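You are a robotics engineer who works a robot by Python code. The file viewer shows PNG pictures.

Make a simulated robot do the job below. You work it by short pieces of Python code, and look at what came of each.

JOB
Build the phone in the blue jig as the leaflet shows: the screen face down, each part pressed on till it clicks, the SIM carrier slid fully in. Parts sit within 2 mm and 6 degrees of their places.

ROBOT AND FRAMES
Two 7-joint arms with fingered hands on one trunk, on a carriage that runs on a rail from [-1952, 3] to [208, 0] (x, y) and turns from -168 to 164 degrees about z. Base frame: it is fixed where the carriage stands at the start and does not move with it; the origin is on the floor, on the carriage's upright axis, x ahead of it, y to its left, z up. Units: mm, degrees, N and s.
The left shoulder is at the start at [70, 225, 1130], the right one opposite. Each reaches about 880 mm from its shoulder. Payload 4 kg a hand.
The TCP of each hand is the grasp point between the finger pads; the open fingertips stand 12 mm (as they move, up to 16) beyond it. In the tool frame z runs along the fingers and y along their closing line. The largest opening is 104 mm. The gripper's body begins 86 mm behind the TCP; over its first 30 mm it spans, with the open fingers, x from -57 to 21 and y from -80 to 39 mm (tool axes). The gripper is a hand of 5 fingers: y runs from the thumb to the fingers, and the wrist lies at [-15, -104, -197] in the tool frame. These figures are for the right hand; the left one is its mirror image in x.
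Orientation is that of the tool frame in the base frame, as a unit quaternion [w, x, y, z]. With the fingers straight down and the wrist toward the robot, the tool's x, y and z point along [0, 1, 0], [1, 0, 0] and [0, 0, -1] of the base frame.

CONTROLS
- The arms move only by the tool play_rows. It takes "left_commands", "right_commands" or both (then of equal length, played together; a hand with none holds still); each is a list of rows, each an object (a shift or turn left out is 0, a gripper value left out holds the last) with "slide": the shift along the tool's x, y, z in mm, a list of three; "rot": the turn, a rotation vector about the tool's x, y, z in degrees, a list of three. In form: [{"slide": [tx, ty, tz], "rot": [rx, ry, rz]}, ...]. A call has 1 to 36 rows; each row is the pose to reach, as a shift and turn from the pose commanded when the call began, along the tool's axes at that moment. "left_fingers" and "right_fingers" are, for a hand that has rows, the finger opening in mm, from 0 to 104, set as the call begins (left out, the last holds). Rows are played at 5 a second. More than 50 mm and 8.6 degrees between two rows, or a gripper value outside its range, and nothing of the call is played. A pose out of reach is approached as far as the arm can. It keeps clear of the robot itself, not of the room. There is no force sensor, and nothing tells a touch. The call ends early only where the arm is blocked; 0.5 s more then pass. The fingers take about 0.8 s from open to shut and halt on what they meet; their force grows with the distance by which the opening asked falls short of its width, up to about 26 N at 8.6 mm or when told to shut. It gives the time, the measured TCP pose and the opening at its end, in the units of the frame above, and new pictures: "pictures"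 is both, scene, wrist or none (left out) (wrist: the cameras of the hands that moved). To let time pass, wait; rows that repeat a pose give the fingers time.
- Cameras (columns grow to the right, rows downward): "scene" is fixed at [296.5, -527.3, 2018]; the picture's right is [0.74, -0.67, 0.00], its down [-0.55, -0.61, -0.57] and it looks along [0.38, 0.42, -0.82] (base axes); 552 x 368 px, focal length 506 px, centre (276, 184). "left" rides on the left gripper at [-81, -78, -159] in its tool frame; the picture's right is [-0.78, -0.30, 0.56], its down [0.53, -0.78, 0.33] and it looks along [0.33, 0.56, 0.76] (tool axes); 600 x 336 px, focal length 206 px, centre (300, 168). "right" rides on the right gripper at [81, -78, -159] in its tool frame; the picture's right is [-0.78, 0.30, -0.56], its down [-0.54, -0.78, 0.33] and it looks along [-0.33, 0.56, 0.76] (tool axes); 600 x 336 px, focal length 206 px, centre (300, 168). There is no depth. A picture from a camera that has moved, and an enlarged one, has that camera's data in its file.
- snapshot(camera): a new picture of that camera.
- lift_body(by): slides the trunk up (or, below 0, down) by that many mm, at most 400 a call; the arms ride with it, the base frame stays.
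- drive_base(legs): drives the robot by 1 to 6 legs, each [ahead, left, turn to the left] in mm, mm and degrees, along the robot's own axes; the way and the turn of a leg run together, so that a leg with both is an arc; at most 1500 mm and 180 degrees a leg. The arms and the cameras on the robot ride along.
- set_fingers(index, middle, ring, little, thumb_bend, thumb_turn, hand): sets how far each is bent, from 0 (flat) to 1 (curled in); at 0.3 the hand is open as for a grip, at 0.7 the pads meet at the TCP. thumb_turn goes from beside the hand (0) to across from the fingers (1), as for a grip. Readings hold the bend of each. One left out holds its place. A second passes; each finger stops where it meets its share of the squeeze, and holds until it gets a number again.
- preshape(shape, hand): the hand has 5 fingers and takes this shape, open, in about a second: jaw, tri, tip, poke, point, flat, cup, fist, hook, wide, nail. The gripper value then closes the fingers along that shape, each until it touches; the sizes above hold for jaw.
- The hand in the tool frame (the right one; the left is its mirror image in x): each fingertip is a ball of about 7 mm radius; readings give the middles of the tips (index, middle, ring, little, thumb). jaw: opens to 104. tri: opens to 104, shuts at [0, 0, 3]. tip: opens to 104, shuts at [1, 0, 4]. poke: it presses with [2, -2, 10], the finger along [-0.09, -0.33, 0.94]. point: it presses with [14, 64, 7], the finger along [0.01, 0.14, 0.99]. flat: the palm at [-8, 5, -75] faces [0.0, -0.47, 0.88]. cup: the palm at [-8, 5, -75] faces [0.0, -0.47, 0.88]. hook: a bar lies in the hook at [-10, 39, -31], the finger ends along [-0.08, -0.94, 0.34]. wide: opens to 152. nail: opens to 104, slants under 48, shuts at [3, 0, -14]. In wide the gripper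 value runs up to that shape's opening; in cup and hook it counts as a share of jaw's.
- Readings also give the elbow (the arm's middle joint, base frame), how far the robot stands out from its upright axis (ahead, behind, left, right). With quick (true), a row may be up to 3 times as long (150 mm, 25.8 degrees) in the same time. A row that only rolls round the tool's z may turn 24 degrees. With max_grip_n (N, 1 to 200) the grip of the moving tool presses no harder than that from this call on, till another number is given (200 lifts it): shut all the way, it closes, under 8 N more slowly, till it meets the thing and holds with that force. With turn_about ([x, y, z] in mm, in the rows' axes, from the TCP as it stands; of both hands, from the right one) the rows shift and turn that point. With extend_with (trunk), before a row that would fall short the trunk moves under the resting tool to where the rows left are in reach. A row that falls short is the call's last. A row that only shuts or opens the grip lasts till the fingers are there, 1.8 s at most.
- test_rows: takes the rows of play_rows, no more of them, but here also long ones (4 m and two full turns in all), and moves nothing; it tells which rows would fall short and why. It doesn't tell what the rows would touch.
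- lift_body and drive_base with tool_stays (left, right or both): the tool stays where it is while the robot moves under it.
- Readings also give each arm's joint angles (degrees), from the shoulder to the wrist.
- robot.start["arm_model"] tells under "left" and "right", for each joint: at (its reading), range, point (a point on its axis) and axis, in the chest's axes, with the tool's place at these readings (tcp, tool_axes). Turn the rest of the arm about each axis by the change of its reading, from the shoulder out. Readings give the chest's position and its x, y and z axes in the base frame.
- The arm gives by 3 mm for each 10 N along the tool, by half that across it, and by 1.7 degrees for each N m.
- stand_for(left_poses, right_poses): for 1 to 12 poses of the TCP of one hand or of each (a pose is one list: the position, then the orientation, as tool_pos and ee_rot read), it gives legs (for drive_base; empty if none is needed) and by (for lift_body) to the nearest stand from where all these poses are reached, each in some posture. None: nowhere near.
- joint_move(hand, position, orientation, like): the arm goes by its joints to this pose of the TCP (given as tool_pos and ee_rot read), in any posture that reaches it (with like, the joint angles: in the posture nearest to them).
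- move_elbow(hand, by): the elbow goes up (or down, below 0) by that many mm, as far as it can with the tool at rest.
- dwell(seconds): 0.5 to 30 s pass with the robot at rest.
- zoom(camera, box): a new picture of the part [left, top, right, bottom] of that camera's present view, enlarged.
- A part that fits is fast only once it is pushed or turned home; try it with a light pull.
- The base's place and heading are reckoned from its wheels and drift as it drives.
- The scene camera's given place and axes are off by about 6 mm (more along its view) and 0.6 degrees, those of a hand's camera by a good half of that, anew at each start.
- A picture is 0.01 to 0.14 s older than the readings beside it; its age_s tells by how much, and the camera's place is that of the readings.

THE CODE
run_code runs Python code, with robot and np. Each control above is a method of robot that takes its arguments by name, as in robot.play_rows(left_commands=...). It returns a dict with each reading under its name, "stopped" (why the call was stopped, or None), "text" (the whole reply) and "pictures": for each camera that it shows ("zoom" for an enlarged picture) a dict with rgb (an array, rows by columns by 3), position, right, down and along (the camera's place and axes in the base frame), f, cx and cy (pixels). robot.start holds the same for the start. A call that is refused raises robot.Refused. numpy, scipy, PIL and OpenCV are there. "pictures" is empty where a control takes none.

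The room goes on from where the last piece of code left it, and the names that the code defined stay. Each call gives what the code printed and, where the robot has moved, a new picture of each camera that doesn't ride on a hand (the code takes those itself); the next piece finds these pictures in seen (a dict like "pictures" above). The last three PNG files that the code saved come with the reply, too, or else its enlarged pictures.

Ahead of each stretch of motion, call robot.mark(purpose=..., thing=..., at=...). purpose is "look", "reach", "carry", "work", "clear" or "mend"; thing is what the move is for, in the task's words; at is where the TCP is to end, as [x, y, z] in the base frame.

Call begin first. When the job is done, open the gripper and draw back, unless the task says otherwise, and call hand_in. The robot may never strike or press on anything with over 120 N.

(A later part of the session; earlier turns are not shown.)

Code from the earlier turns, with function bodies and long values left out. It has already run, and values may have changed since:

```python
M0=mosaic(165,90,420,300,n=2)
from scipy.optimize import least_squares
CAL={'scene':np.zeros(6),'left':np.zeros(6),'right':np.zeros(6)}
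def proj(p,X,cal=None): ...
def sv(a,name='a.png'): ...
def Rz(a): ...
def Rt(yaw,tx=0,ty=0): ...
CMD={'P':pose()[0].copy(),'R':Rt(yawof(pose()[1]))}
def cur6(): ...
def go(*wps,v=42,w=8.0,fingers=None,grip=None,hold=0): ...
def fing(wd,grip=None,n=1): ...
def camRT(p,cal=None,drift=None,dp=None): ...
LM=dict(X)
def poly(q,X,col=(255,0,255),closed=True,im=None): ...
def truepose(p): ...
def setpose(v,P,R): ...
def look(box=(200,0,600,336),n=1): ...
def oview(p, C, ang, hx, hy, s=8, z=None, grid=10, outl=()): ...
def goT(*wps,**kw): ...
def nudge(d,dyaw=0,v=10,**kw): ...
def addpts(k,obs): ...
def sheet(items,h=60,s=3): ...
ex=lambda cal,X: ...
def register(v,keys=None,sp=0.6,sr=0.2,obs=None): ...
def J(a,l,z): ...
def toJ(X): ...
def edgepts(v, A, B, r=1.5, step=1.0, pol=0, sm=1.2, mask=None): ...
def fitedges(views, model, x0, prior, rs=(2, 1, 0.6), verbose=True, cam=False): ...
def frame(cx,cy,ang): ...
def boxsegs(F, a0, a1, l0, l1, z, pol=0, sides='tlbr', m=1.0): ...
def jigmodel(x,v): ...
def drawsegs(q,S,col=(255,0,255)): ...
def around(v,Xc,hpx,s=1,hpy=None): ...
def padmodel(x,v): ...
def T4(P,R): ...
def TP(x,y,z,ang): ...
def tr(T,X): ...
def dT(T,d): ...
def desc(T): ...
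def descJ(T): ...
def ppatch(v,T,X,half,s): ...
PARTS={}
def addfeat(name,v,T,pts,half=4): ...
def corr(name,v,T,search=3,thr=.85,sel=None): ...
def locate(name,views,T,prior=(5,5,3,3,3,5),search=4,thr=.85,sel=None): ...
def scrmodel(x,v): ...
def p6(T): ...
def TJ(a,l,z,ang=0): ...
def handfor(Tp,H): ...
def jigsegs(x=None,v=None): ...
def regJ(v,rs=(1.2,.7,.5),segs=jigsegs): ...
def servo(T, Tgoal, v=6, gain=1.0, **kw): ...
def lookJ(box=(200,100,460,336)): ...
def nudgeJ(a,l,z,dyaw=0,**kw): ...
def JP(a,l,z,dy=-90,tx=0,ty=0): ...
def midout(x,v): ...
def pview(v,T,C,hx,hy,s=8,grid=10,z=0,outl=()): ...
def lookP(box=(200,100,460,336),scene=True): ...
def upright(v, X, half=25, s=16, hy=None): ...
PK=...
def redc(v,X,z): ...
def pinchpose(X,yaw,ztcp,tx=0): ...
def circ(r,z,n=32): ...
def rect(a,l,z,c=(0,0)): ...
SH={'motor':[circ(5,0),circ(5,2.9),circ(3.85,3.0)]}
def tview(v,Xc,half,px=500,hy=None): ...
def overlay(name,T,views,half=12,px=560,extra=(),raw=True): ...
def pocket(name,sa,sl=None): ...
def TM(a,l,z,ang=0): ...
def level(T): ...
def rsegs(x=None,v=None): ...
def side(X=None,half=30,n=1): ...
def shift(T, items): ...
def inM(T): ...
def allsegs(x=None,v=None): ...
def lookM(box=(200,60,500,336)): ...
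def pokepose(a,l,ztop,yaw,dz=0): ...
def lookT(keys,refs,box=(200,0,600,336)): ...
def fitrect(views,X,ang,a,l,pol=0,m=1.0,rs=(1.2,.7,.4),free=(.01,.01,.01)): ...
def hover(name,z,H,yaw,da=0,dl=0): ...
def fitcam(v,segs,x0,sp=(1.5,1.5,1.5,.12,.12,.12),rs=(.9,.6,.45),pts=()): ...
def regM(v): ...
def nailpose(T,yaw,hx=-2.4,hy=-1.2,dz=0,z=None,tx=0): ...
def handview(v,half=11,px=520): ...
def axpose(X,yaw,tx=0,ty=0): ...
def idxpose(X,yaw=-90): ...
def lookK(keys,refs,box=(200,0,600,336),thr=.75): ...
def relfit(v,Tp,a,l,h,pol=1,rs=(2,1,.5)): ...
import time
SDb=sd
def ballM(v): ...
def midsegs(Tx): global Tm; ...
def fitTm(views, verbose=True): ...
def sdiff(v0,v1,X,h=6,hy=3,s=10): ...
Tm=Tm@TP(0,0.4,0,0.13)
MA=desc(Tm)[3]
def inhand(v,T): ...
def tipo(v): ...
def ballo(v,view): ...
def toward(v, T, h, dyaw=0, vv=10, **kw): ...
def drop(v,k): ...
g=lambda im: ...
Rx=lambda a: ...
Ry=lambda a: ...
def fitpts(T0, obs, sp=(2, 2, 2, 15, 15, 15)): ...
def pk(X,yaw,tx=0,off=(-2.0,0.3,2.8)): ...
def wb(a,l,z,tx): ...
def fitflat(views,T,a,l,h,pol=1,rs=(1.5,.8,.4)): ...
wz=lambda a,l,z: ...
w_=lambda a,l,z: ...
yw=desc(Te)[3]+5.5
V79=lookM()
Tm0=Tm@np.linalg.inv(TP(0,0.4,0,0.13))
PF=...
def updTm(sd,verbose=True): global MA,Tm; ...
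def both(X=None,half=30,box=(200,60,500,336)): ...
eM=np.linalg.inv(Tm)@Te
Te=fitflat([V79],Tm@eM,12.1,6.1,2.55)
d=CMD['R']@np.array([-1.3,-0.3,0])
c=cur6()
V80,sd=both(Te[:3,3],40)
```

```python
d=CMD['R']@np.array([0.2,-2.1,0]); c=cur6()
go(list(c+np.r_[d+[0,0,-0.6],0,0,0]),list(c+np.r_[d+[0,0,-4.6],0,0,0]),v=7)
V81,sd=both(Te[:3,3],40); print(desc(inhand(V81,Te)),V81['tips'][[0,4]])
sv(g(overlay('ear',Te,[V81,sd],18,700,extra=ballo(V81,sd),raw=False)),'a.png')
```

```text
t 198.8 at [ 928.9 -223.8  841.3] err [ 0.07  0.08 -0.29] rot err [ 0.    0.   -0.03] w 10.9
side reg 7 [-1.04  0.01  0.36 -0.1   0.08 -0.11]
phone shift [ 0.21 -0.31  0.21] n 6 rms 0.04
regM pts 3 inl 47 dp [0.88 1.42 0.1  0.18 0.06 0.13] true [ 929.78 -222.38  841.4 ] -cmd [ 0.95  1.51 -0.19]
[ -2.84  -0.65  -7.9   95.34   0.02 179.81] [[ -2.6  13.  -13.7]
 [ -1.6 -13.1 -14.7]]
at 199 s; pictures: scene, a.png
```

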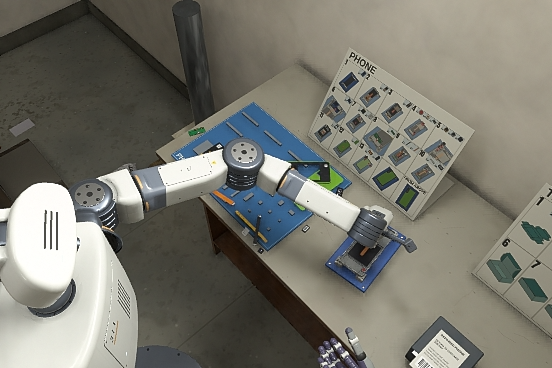

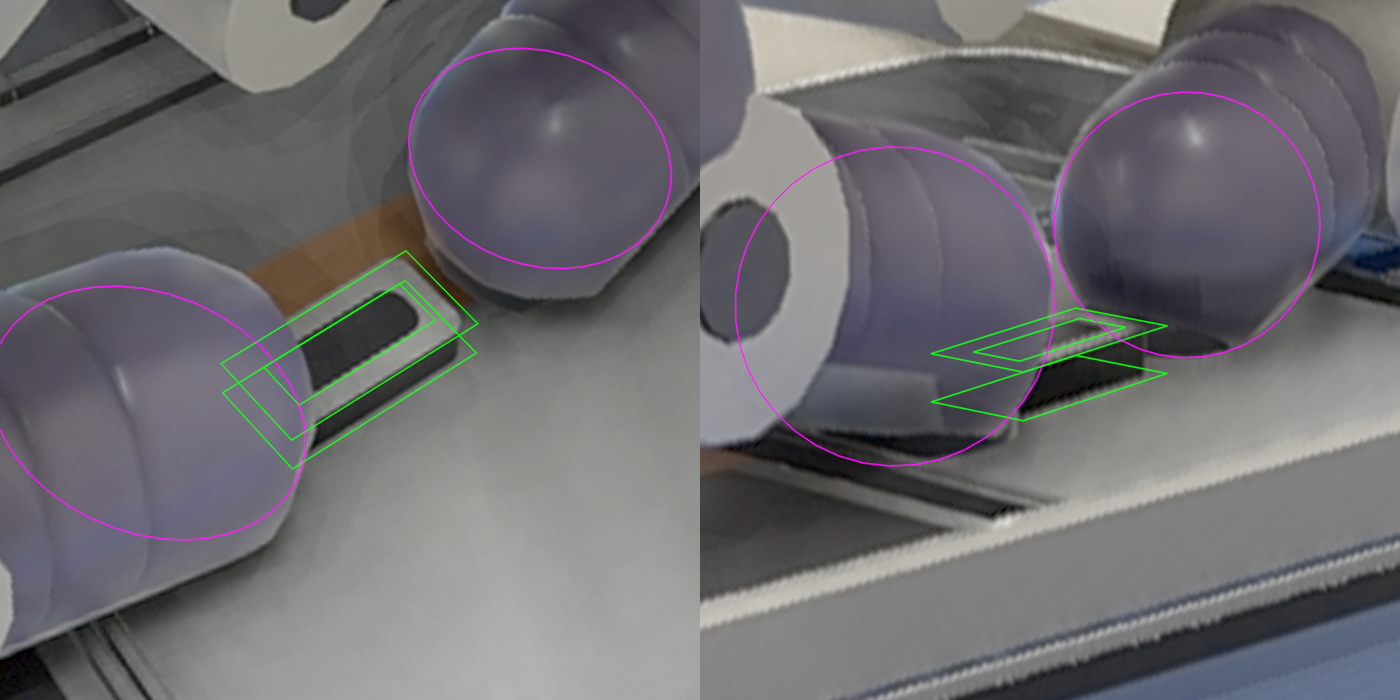

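```python
fing(0,8)
time.sleep(1); v0=look((200,60,500,336)); s0=side(Te[:3,3],40)
nudge([0,0,10],v=20)
V82,sd=both(Te[:3,3],40)
H=T4(np.array([-2.8,-1.5,-7.3]),Rt(yw).T@Rz(desc(Te)[3])); T=T4(*truepose(V82))@H; print(inM(T),V82['tips'][[0,4]])
sv(g(overlay('ear',T,[V82,sd],12,600)),'a.png'); sv(g(np.hstack([handview(v0,12,600),upright(s0,Te[:3,3]+[0,0,3],12,25)['rgb']])),'b.png')
```

```text
w 8.5 [[-3.9, 10.7, -14.3], [9.0, -4.2, -49.2], [25.0, -6.1, -56.4], [36.1, -7.9, -62.9], [-1.6, -12.1, -15.6]] [ 0.47  0.18 -0.09]
side reg 7 [-0.8   0.04  0.13 -0.1   0.1  -0.1 ]
t 200.2 at [ 928.4 -223.8  850.4] err [-0.43  0.08 -1.19] rot err [ 0.25 -0.04 -0.03] w 8.2
side reg 7 [-0.84 -0.15  0.27 -0.09  0.1  -0.09]
phone shift [-0.24 -0.49  0.23] n 7 rms 0.03
regM pts 3 inl 51 dp [-0.16  0.01 -0.1   0.06  0.03  0.08] true [ 928.24 -223.79  850.3 ] -cmd [-0.58  0.09 -1.29]
[40.65 -5.73  8.29  5.58 -0.2   0.33] [[ -3.2  10.6 -14.2]
 [ -3.6 -11.8 -13.9]]
at 200 s; pictures: scene, a.png, b.png
```

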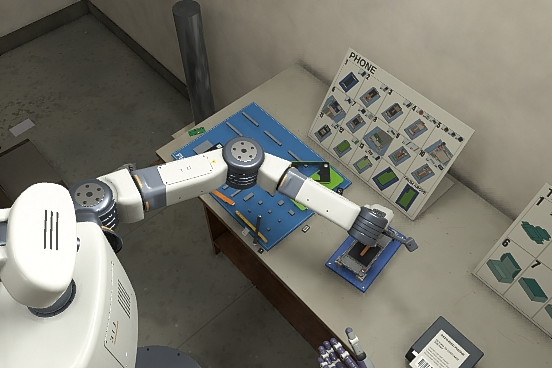

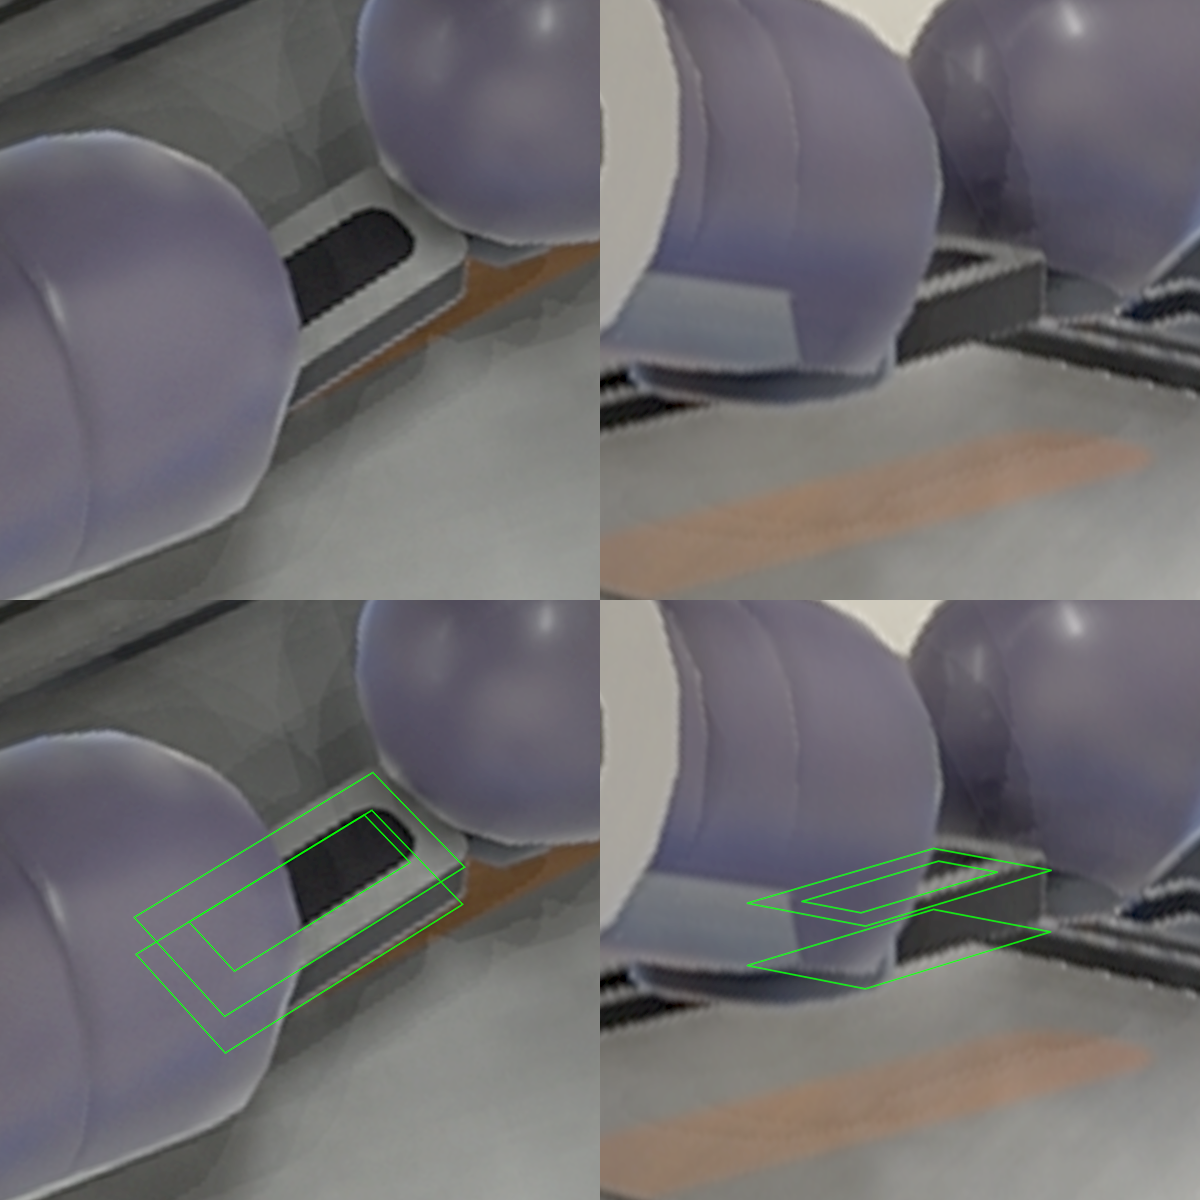

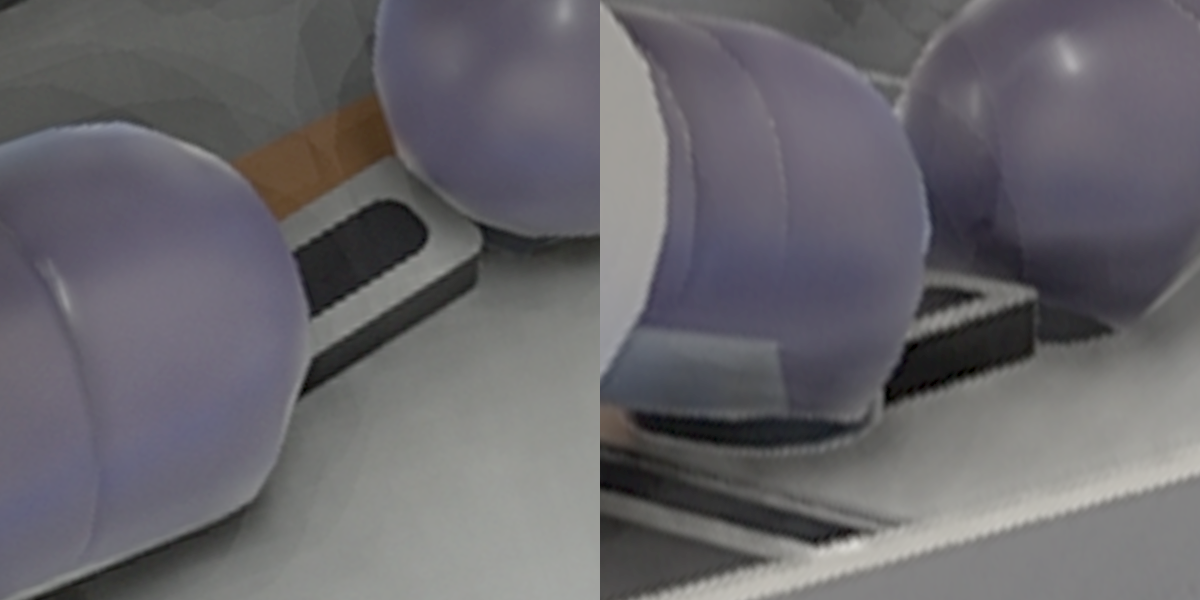

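```python
T=shift(T,[(V82,0.05,-0.4),(sd,0.2,-0.4)]); H=inhand(V82,T); print(H[:3,3])
yw=yw-(inM(T)[3]+90)
hv=hover('ear',8,H,yw); OFF=np.array([0,0.8,0.8]); print(hv)
robot.mark(purpose='carry',thing='earpiece',at=hv[:3])
c=cur6()
goT([c[0]+12,c[1]+6,856,c[3]-30],[hv[0]-2,hv[1],854,yw+6],hv,v=25,w=8)
V83,sd=both(TM(*PK['ear'],5)[:3,3],30); T=T4(*truepose(V83))@H; print(inM(T),V83['tips'][[0,4]])
sv(g(overlay('ear',T,[V83,sd],12,600,extra=pocket('ear',6.7,12.7))),'a.png')
```

```text
shift [0.2  0.1  0.39] res [ 0.1   0.04 -0.1  -0.02]
[-2.77 -1.28 -7.69]
[np.float64(963.0841148509156), np.float64(-211.12926460326383), np.float64(849.5356296482258), np.float64(-76.33198768603896)]
t 203.6 at [ 961.9 -211.2  846.6] err [-1.18  0.73 -2.14] rot err [-0.25  0.2   0.11] w 7.5
side reg 7 [-0.76 -0.24 -0.13 -0.06  0.1  -0.1 ]
phone shift [-0.24 -0.47  0.16] n 11 rms 0.06
regM pts 8 inl 75 dp [ 0.3  -0.51  1.12  0.    0.2  -0.04] true [ 962.2  -211.71  847.72] -cmd [-0.88  0.22 -1.01]
[ 74.15   5.39   6.2  -89.91  -0.15  -0.31] [[ -3.2  10.6 -14.2]
 [ -3.6 -11.8 -13.9]]
at 204 s; pictures: scene, a.png
```

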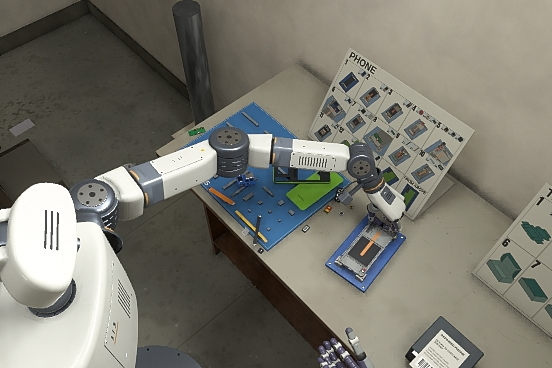

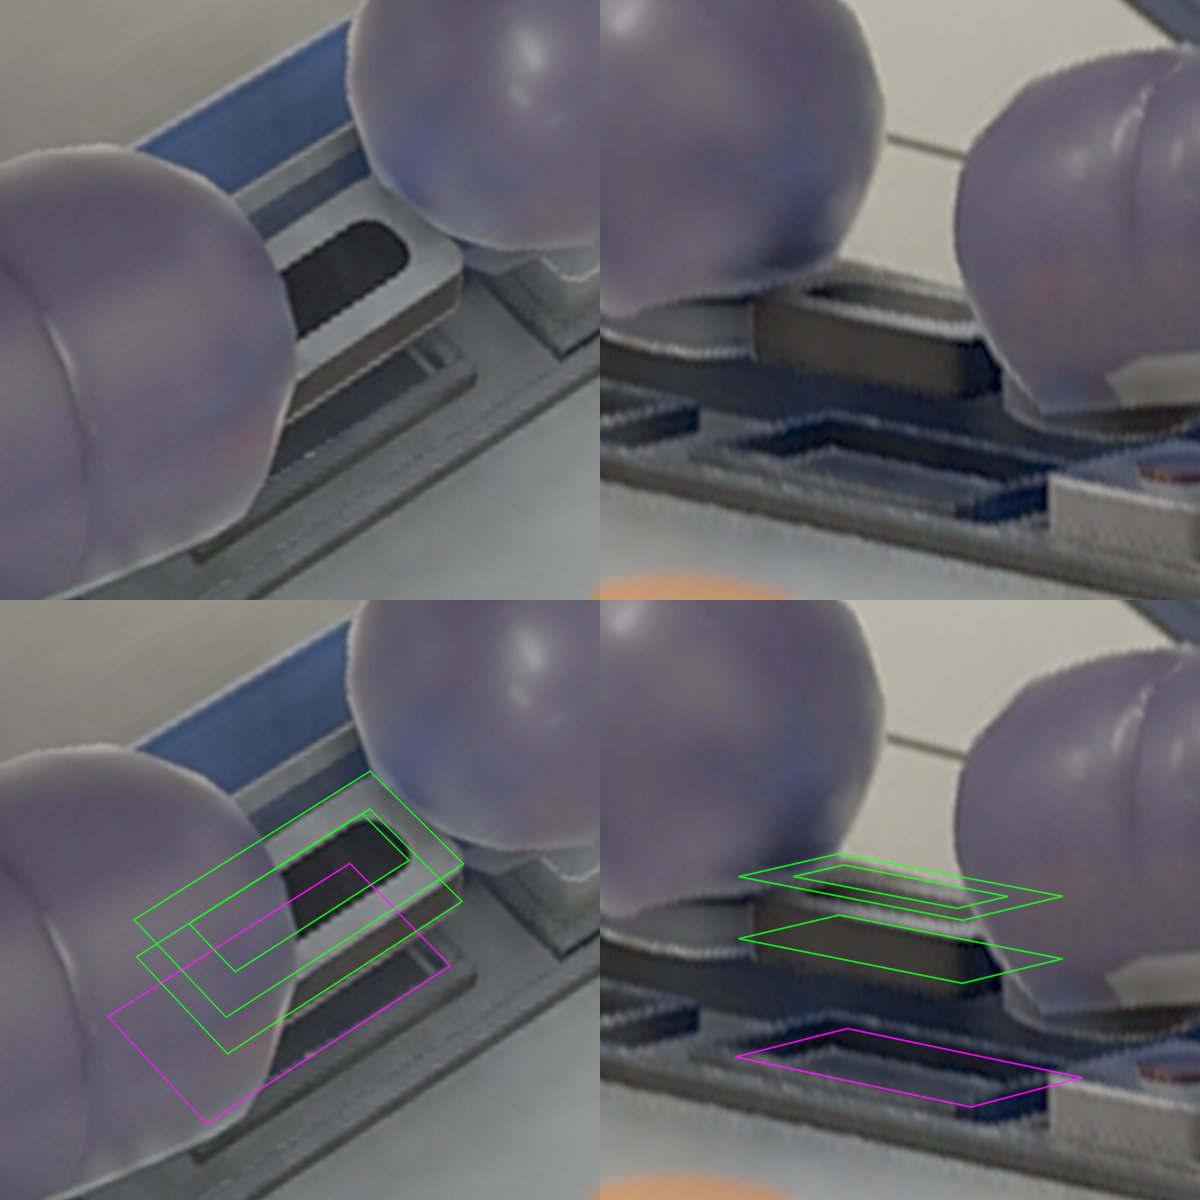

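```python
sd=side(TM(*PK['ear'],5)[:3,3],30,n=3); Xp=TM(*PK['ear'],3)[:3,3]
T2=shift(T,[(V83,0,0.05),(sd,0.3,0.72)]); print(inM(T2))
q=upright(sd,Xp,12,55,7); q['rgb']=g(q['rgb']); a=q['rgb'].copy()
for o in SH['ear'][:2]: poly(q,tr(T2,o),(0,255,0))
for z,s_ in((1.1,0),(0,0),(1.1,2)): poly(q,tr(Tm,rect(6.7+s_,12.7+s_,z,PK['ear'])),(255,0,255))
sv(np.vstack([a,q['rgb']]),'a.png')
```

```text
side reg 7 [-0.75 -0.23 -0.13 -0.06  0.1  -0.1 ]
shift [ 0.32 -0.18 -0.71] res [-0.    0.07  0.06 -0.04]
[ 74.43   5.17   5.49 -89.91  -0.15  -0.31]
at 204 s; pictures: a.png
```

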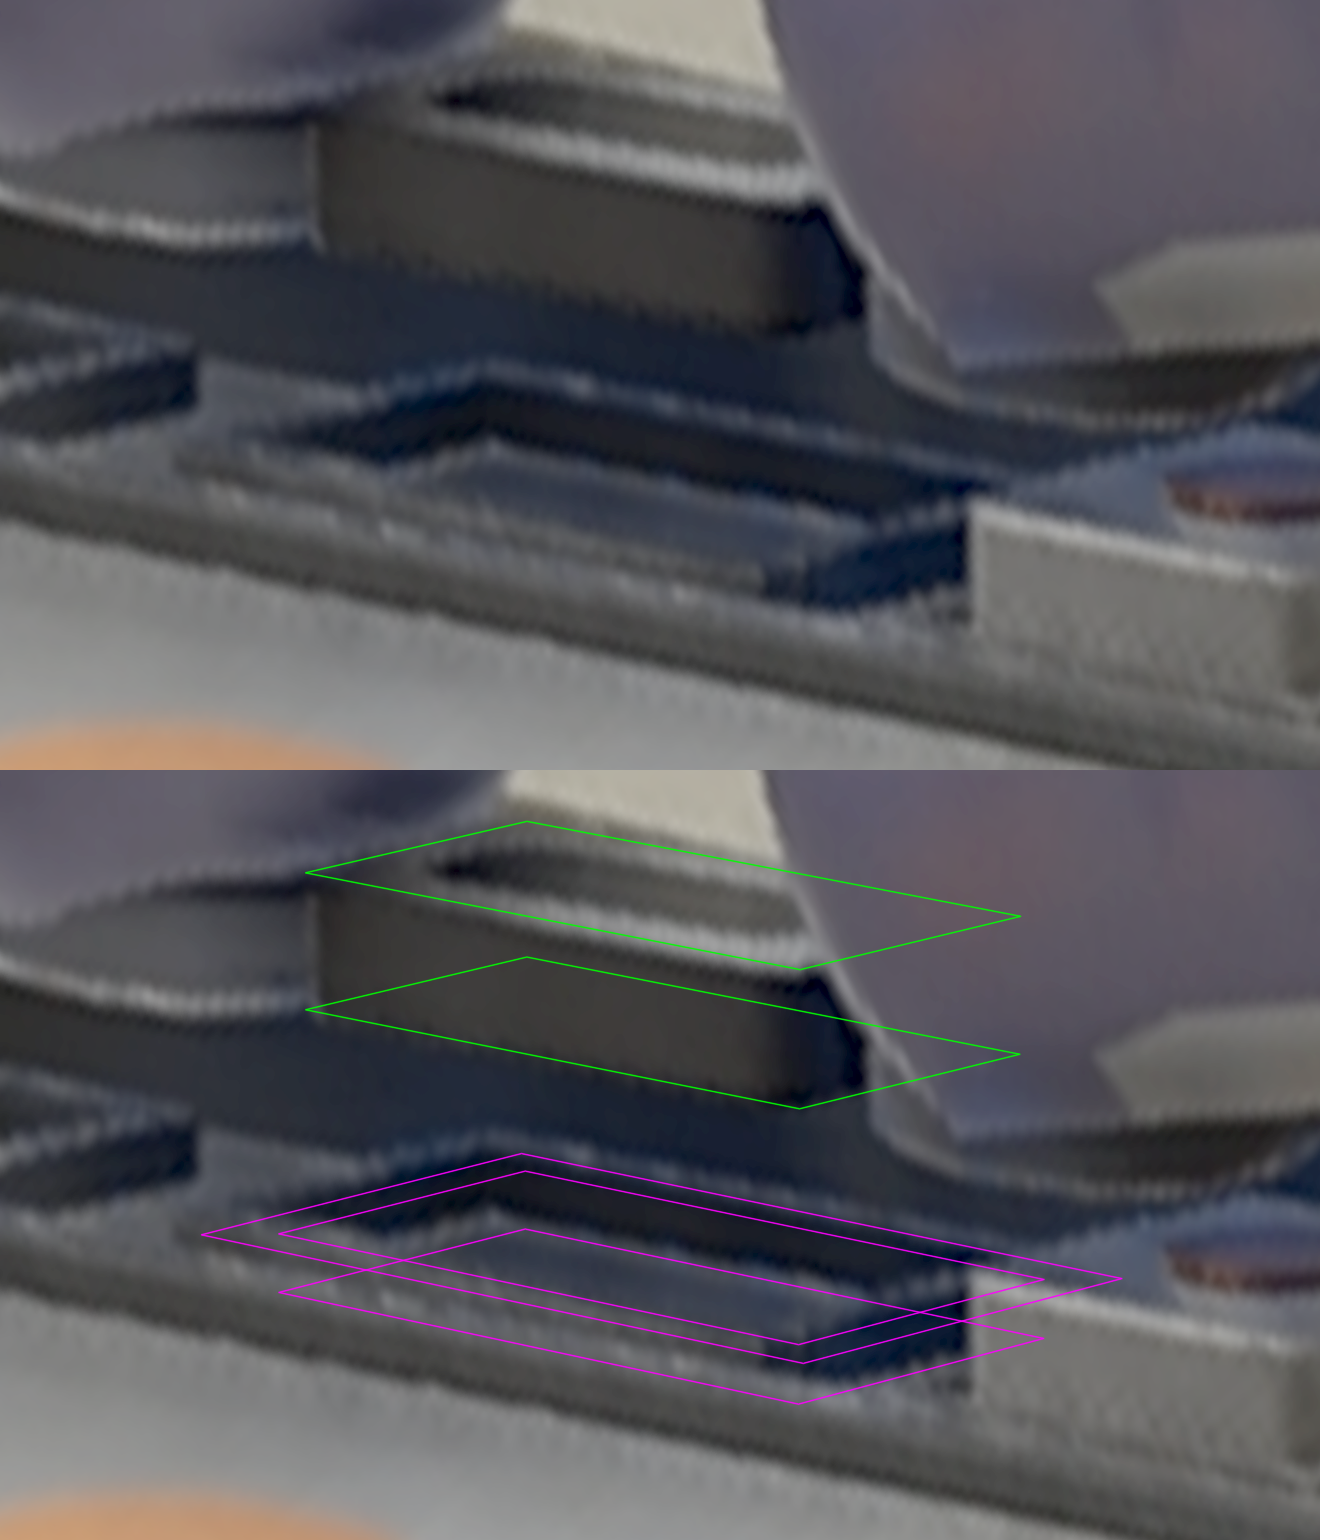

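```python
nudgeJ(0.25,0.9,-0.4,v=4)
V84,sd=both(TM(*PK['ear'],5)[:3,3],30); H=inhand(V83,T2); T=T4(*truepose(V84))@H; print(inM(T),V84['tips'][[0,4]])
def pair(name,T,v,sd,pk,Xp,half=11,hy=7,s=55):
    out=[]
    for w in(v,sd):
        q=upright(w,Xp,half,s,hy); q['rgb']=g(q['rgb'])
        for o in SH[name]: poly(q,tr(T,o),(0,255,0))
        for o in pk: poly(q,o,(255,0,255))
        out.append(q['rgb'])
    return np.vstack(out)
sv(pair('ear',T,V84,sd,pocket('ear',6.7,12.7),TM(*PK['ear'],3.5)[:3,3]),'a.png')
```

```text
t 204.2 at [ 960.6 -210.5  847.8] err [-2.6   0.5  -0.54] rot err [-0.14  0.21  0.11] w 7.5
side reg 7 [-0.79 -0.08  0.05 -0.06  0.08 -0.06]
phone shift [-0.22 -0.41  0.21] n 11 rms 0.07
regM pts 8 inl 74 dp [ 1.47  0.39  0.04 -0.03  0.24  0.01] true [ 962.07 -210.11  847.84] -cmd [-1.13  0.89 -0.49]
[ 74.54   6.64   5.62 -89.9   -0.06  -0.35] [[ -3.2  10.6 -14.2]
 [ -3.6 -11.8 -13.9]]
at 204 s; pictures: scene, a.png
```

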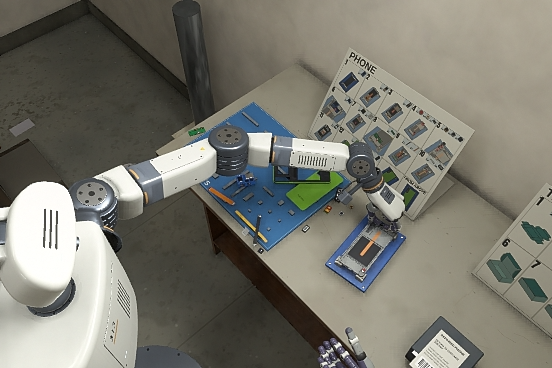

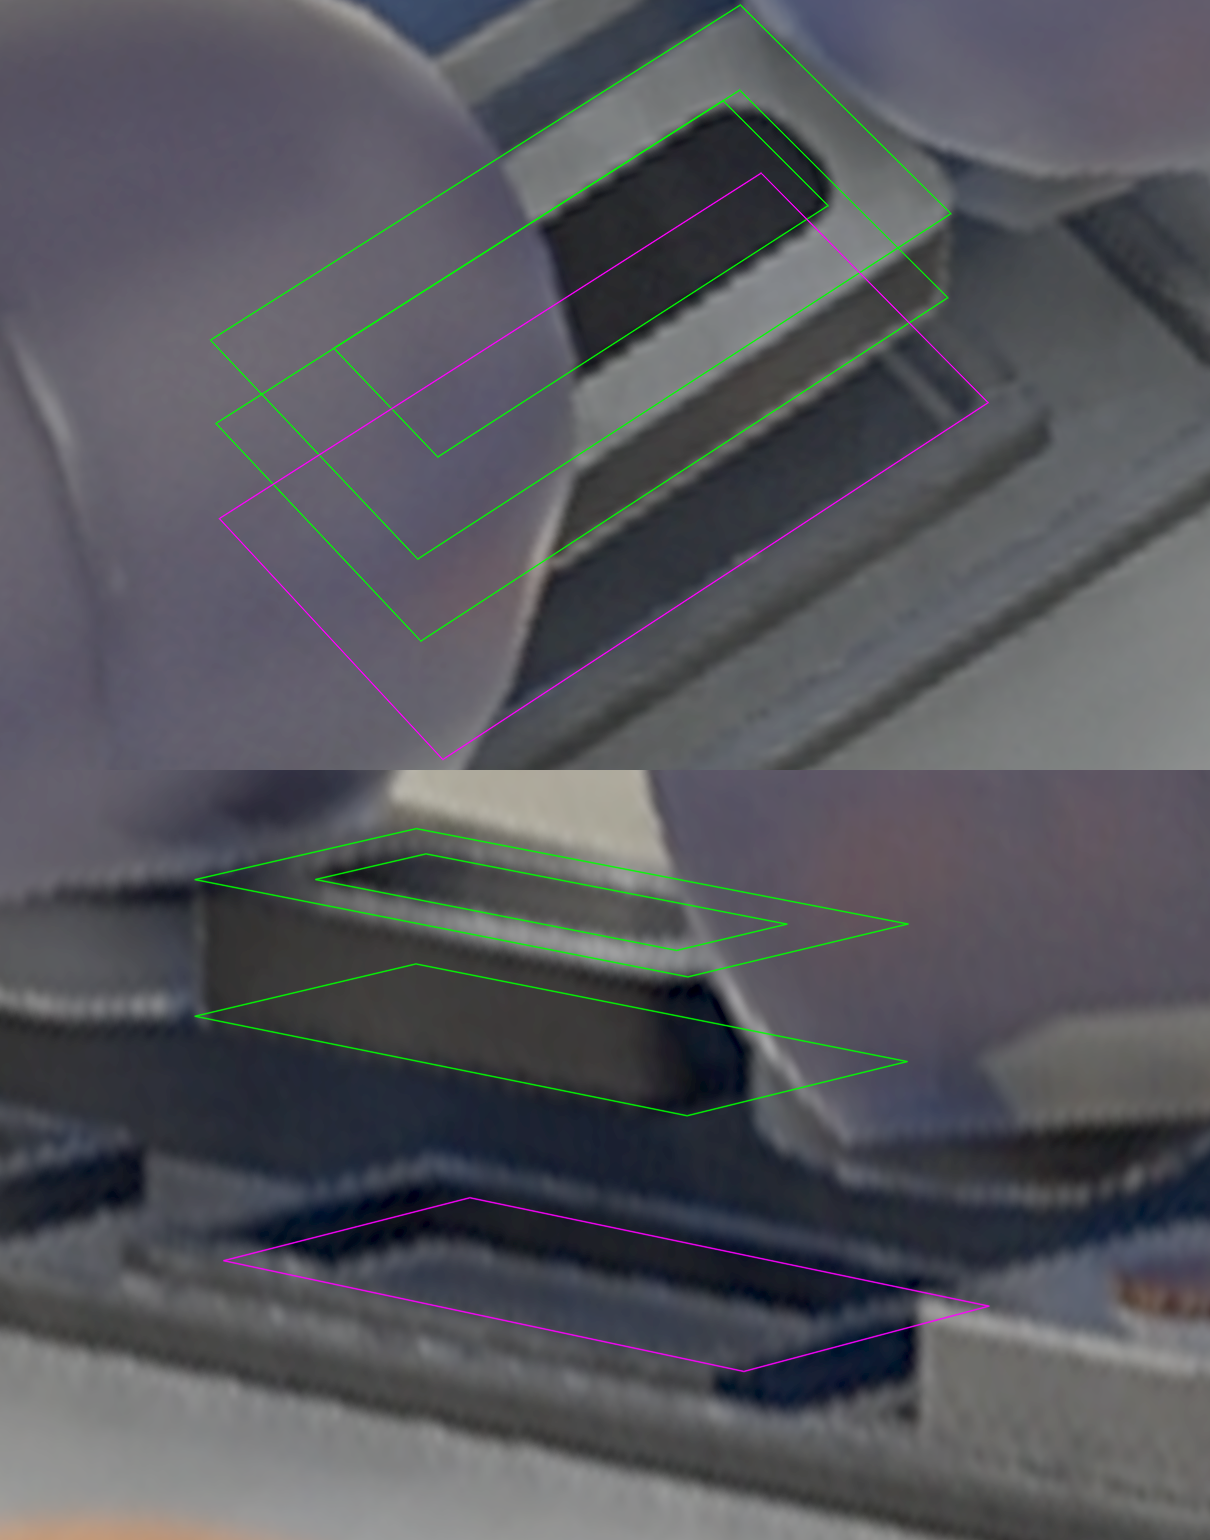

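```python
T=T@np.eye(4); Tt=TM(74.85,6.2,5.1,-89.9); H=inhand(V84,Tt)
nudgeJ(0.1,-0.35,-0.7,v=4)
V85,sd=both(TM(*PK['ear'],5)[:3,3],30); T=T4(*truepose(V85))@H; print(inM(T),V85['tips'][[0,4]])
sv(pair('ear',T,V85,sd,pocket('ear',6.7,12.7),TM(*PK['ear'],3.5)[:3,3]),'a.png')
```

```text
t 204.7 at [ 962.7 -209.8  847.2] err [-0.65  1.54 -0.44] rot err [-0.13  0.1   0.11] w 7.5
side reg 7 [-0.73 -0.13 -0.16 -0.05  0.1  -0.08]
phone shift [-0.23 -0.42  0.21] n 11 rms 0.05
regM pts 8 inl 73 dp [-0.18 -0.06  0.48 -0.    0.24  0.05] true [ 962.52 -209.86  847.68] -cmd [-0.83  1.48  0.05]
[ 75.33   6.4    4.94 -89.87   0.03   0.12] [[ -3.2  10.6 -14.2]
 [ -3.6 -11.8 -13.9]]
at 205 s; pictures: scene, a.png
```

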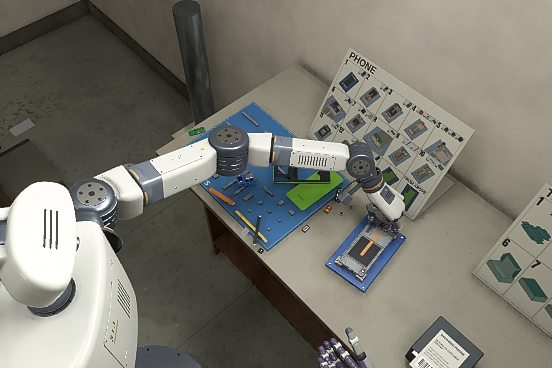

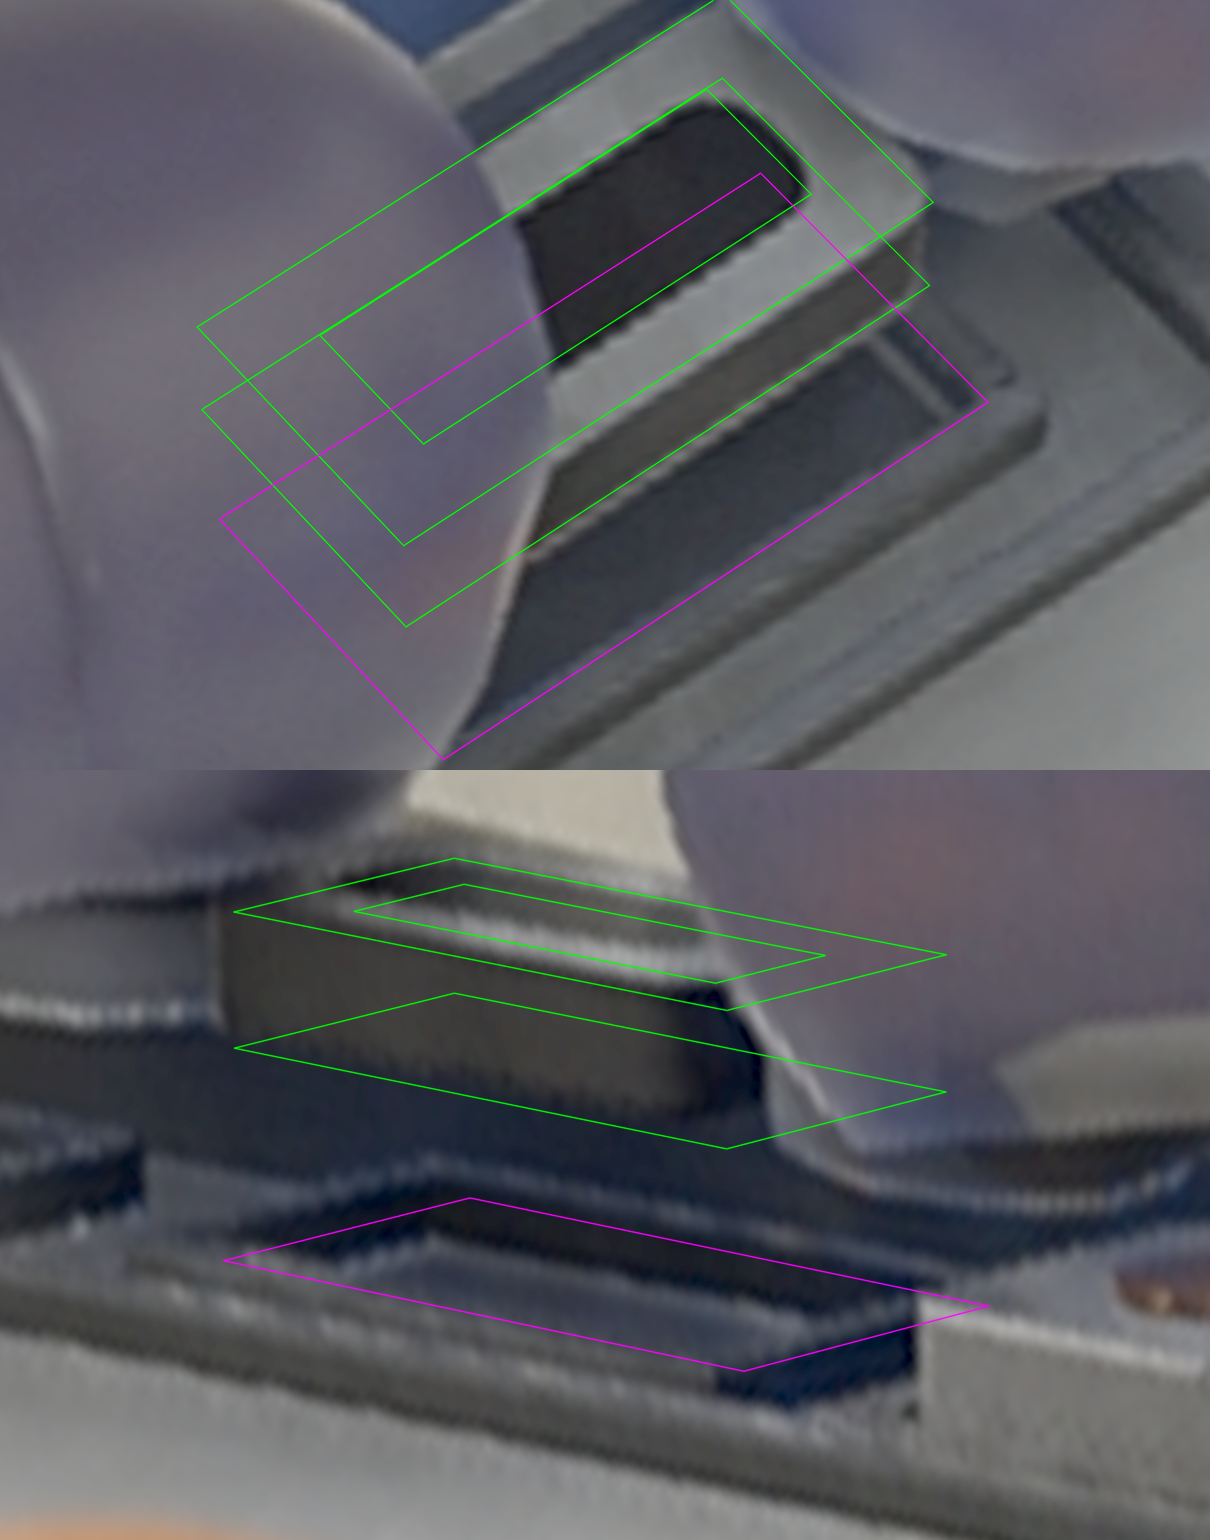

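```python
nudgeJ(-0.15,-0.6,-0.3,v=4)
V86,sd=both(TM(*PK['ear'],5)[:3,3],30); T=T4(*truepose(V86))@H; print(inM(T),V86['tips'][[0,4]])
sv(pair('ear',T,V86,sd,pocket('ear',6.7,12.7),TM(*PK['ear'],3.5)[:3,3],s=40),'a.png')
```

```text
t 205.3 at [ 962.9 -211.1  848.2] err [-0.39  0.85  0.86] rot err [-0.14  0.21  0.11] w 7.5
side reg 7 [-0.72 -0.13 -0.03 -0.06  0.1  -0.09]
phone shift [-0.18 -0.45  0.18] n 11 rms 0.04
regM pts 8 inl 75 dp [ 0.1   0.48 -0.83 -0.03  0.19  0.05] true [ 963.   -210.62  847.37] -cmd [-0.29  1.34  0.04]
[ 75.64   5.65   4.63 -89.83  -0.     0.04] [[ -3.2  10.6 -14.2]
 [ -3.6 -11.8 -13.9]]
at 205 s; pictures: scene, a.png
```

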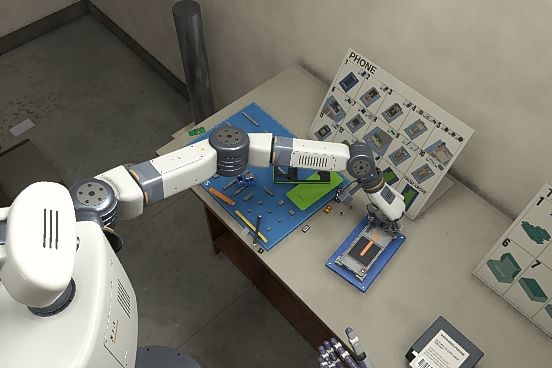

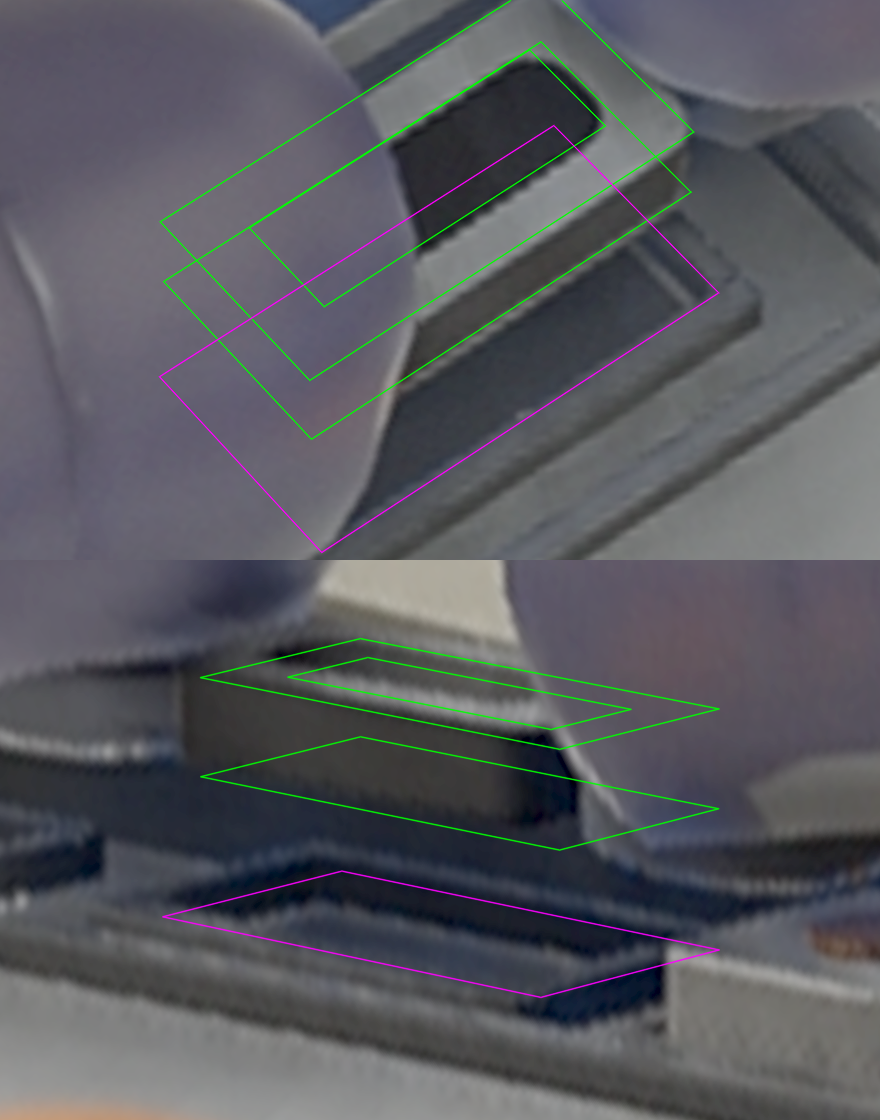

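```python
fing(13.5)
V87,sd=both(TM(*PK['ear'],5)[:3,3],30); T=TM(*PK['ear'],1.1,-90); SDear=sd
sv(pair('ear',T,V87,sd,pocket('ear',6.7,12.7),TM(*PK['ear'],2.5)[:3,3],s=45),'a.png')
```

```text
w 13.6 [[-2.3, 14.3, -13.9], [9.3, -2.3, -49.7], [25.2, -6.2, -57.9], [37.1, -7.3, -65.0], [-2.5, -13.8, -15.0]] [-0.29  0.85  0.96]
side reg 7 [-0.76 -0.24 -0.18 -0.05  0.1  -0.1 ]
phone shift [-0.21 -0.47  0.16] n 11 rms 0.06
regM pts 8 inl 75 dp [ 0.02  0.16 -0.69 -0.05  0.22  0.04] true [ 963.02 -210.94  847.61] -cmd [-0.27  1.02  0.28]
at 206 s; pictures: scene, a.png
```

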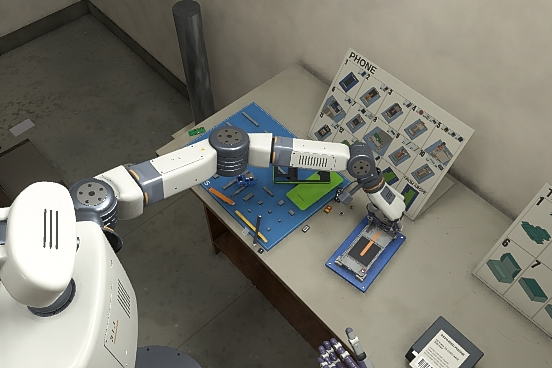

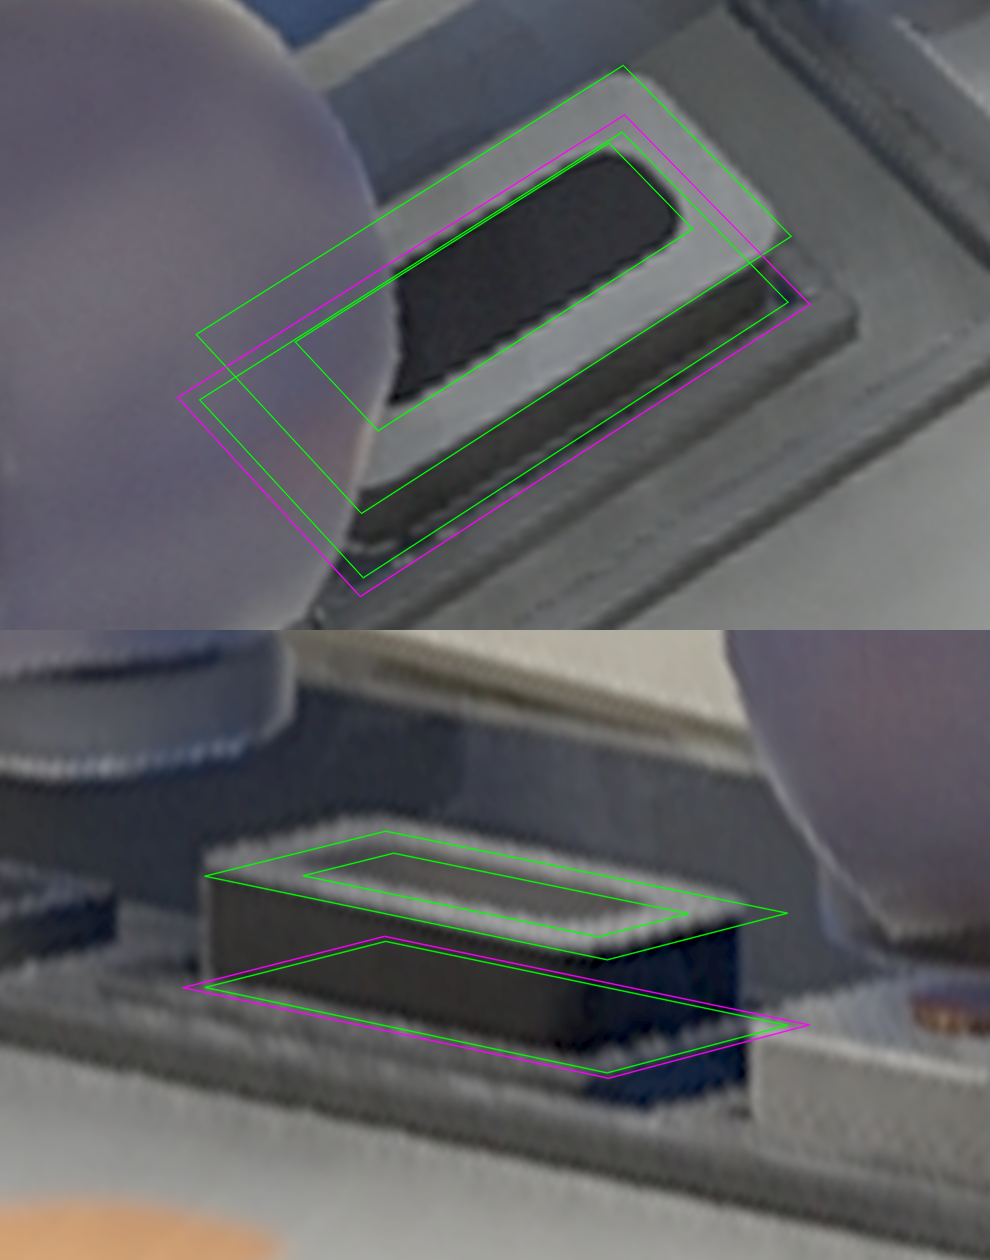

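```python
allV={k:v for k,v in globals().items() if isinstance(v,dict) and 'rgb' in v and v.get('cam')=='left' and (k[0]=='V' or k=='ML0')}
def viewsof(X,n=4,excl=()):
    out=[]
    for k,v in allV.items():
        R,Tc=camRT(v); c=(np.array(X)-Tc)@R
        if c[2]<=0: continue
        uv=proj(v,np.array(X,float)); h,w=v['rgb'].shape[:2]
        if 40<uv[0]<w-40 and 40<uv[1]<h-40: out.append((c[2]/v['f']*np.linalg.norm(c)/(Tc[2]-X[2]),k))
    out.sort(); return [k for _,k in out if k not in excl][:n]
rows=[]
for nm in('camB','camS','camG'):
    ks=viewsof(LM[nm],5); print(nm,ks)
    ims=[oview(allV[k],LM[nm],0,18,18,8) for k in ks]
    while len(ims)<5: ims.append(ims[0]*0)
    rows.append(np.hstack(ims))
sv(g(np.vstack(rows)),'a.png')
sv(g(oview(M0,[700,-10,824],0,70,70,6)),'b.png')
```

```text
camB ['V49', 'V50', 'V2', 'ML0']
camS ['V48', 'V29', 'V28', 'V30', 'V27']
camG ['V48', 'V28', 'V30', 'V27', 'V68']
at 206 s; pictures: a.png, b.png
```

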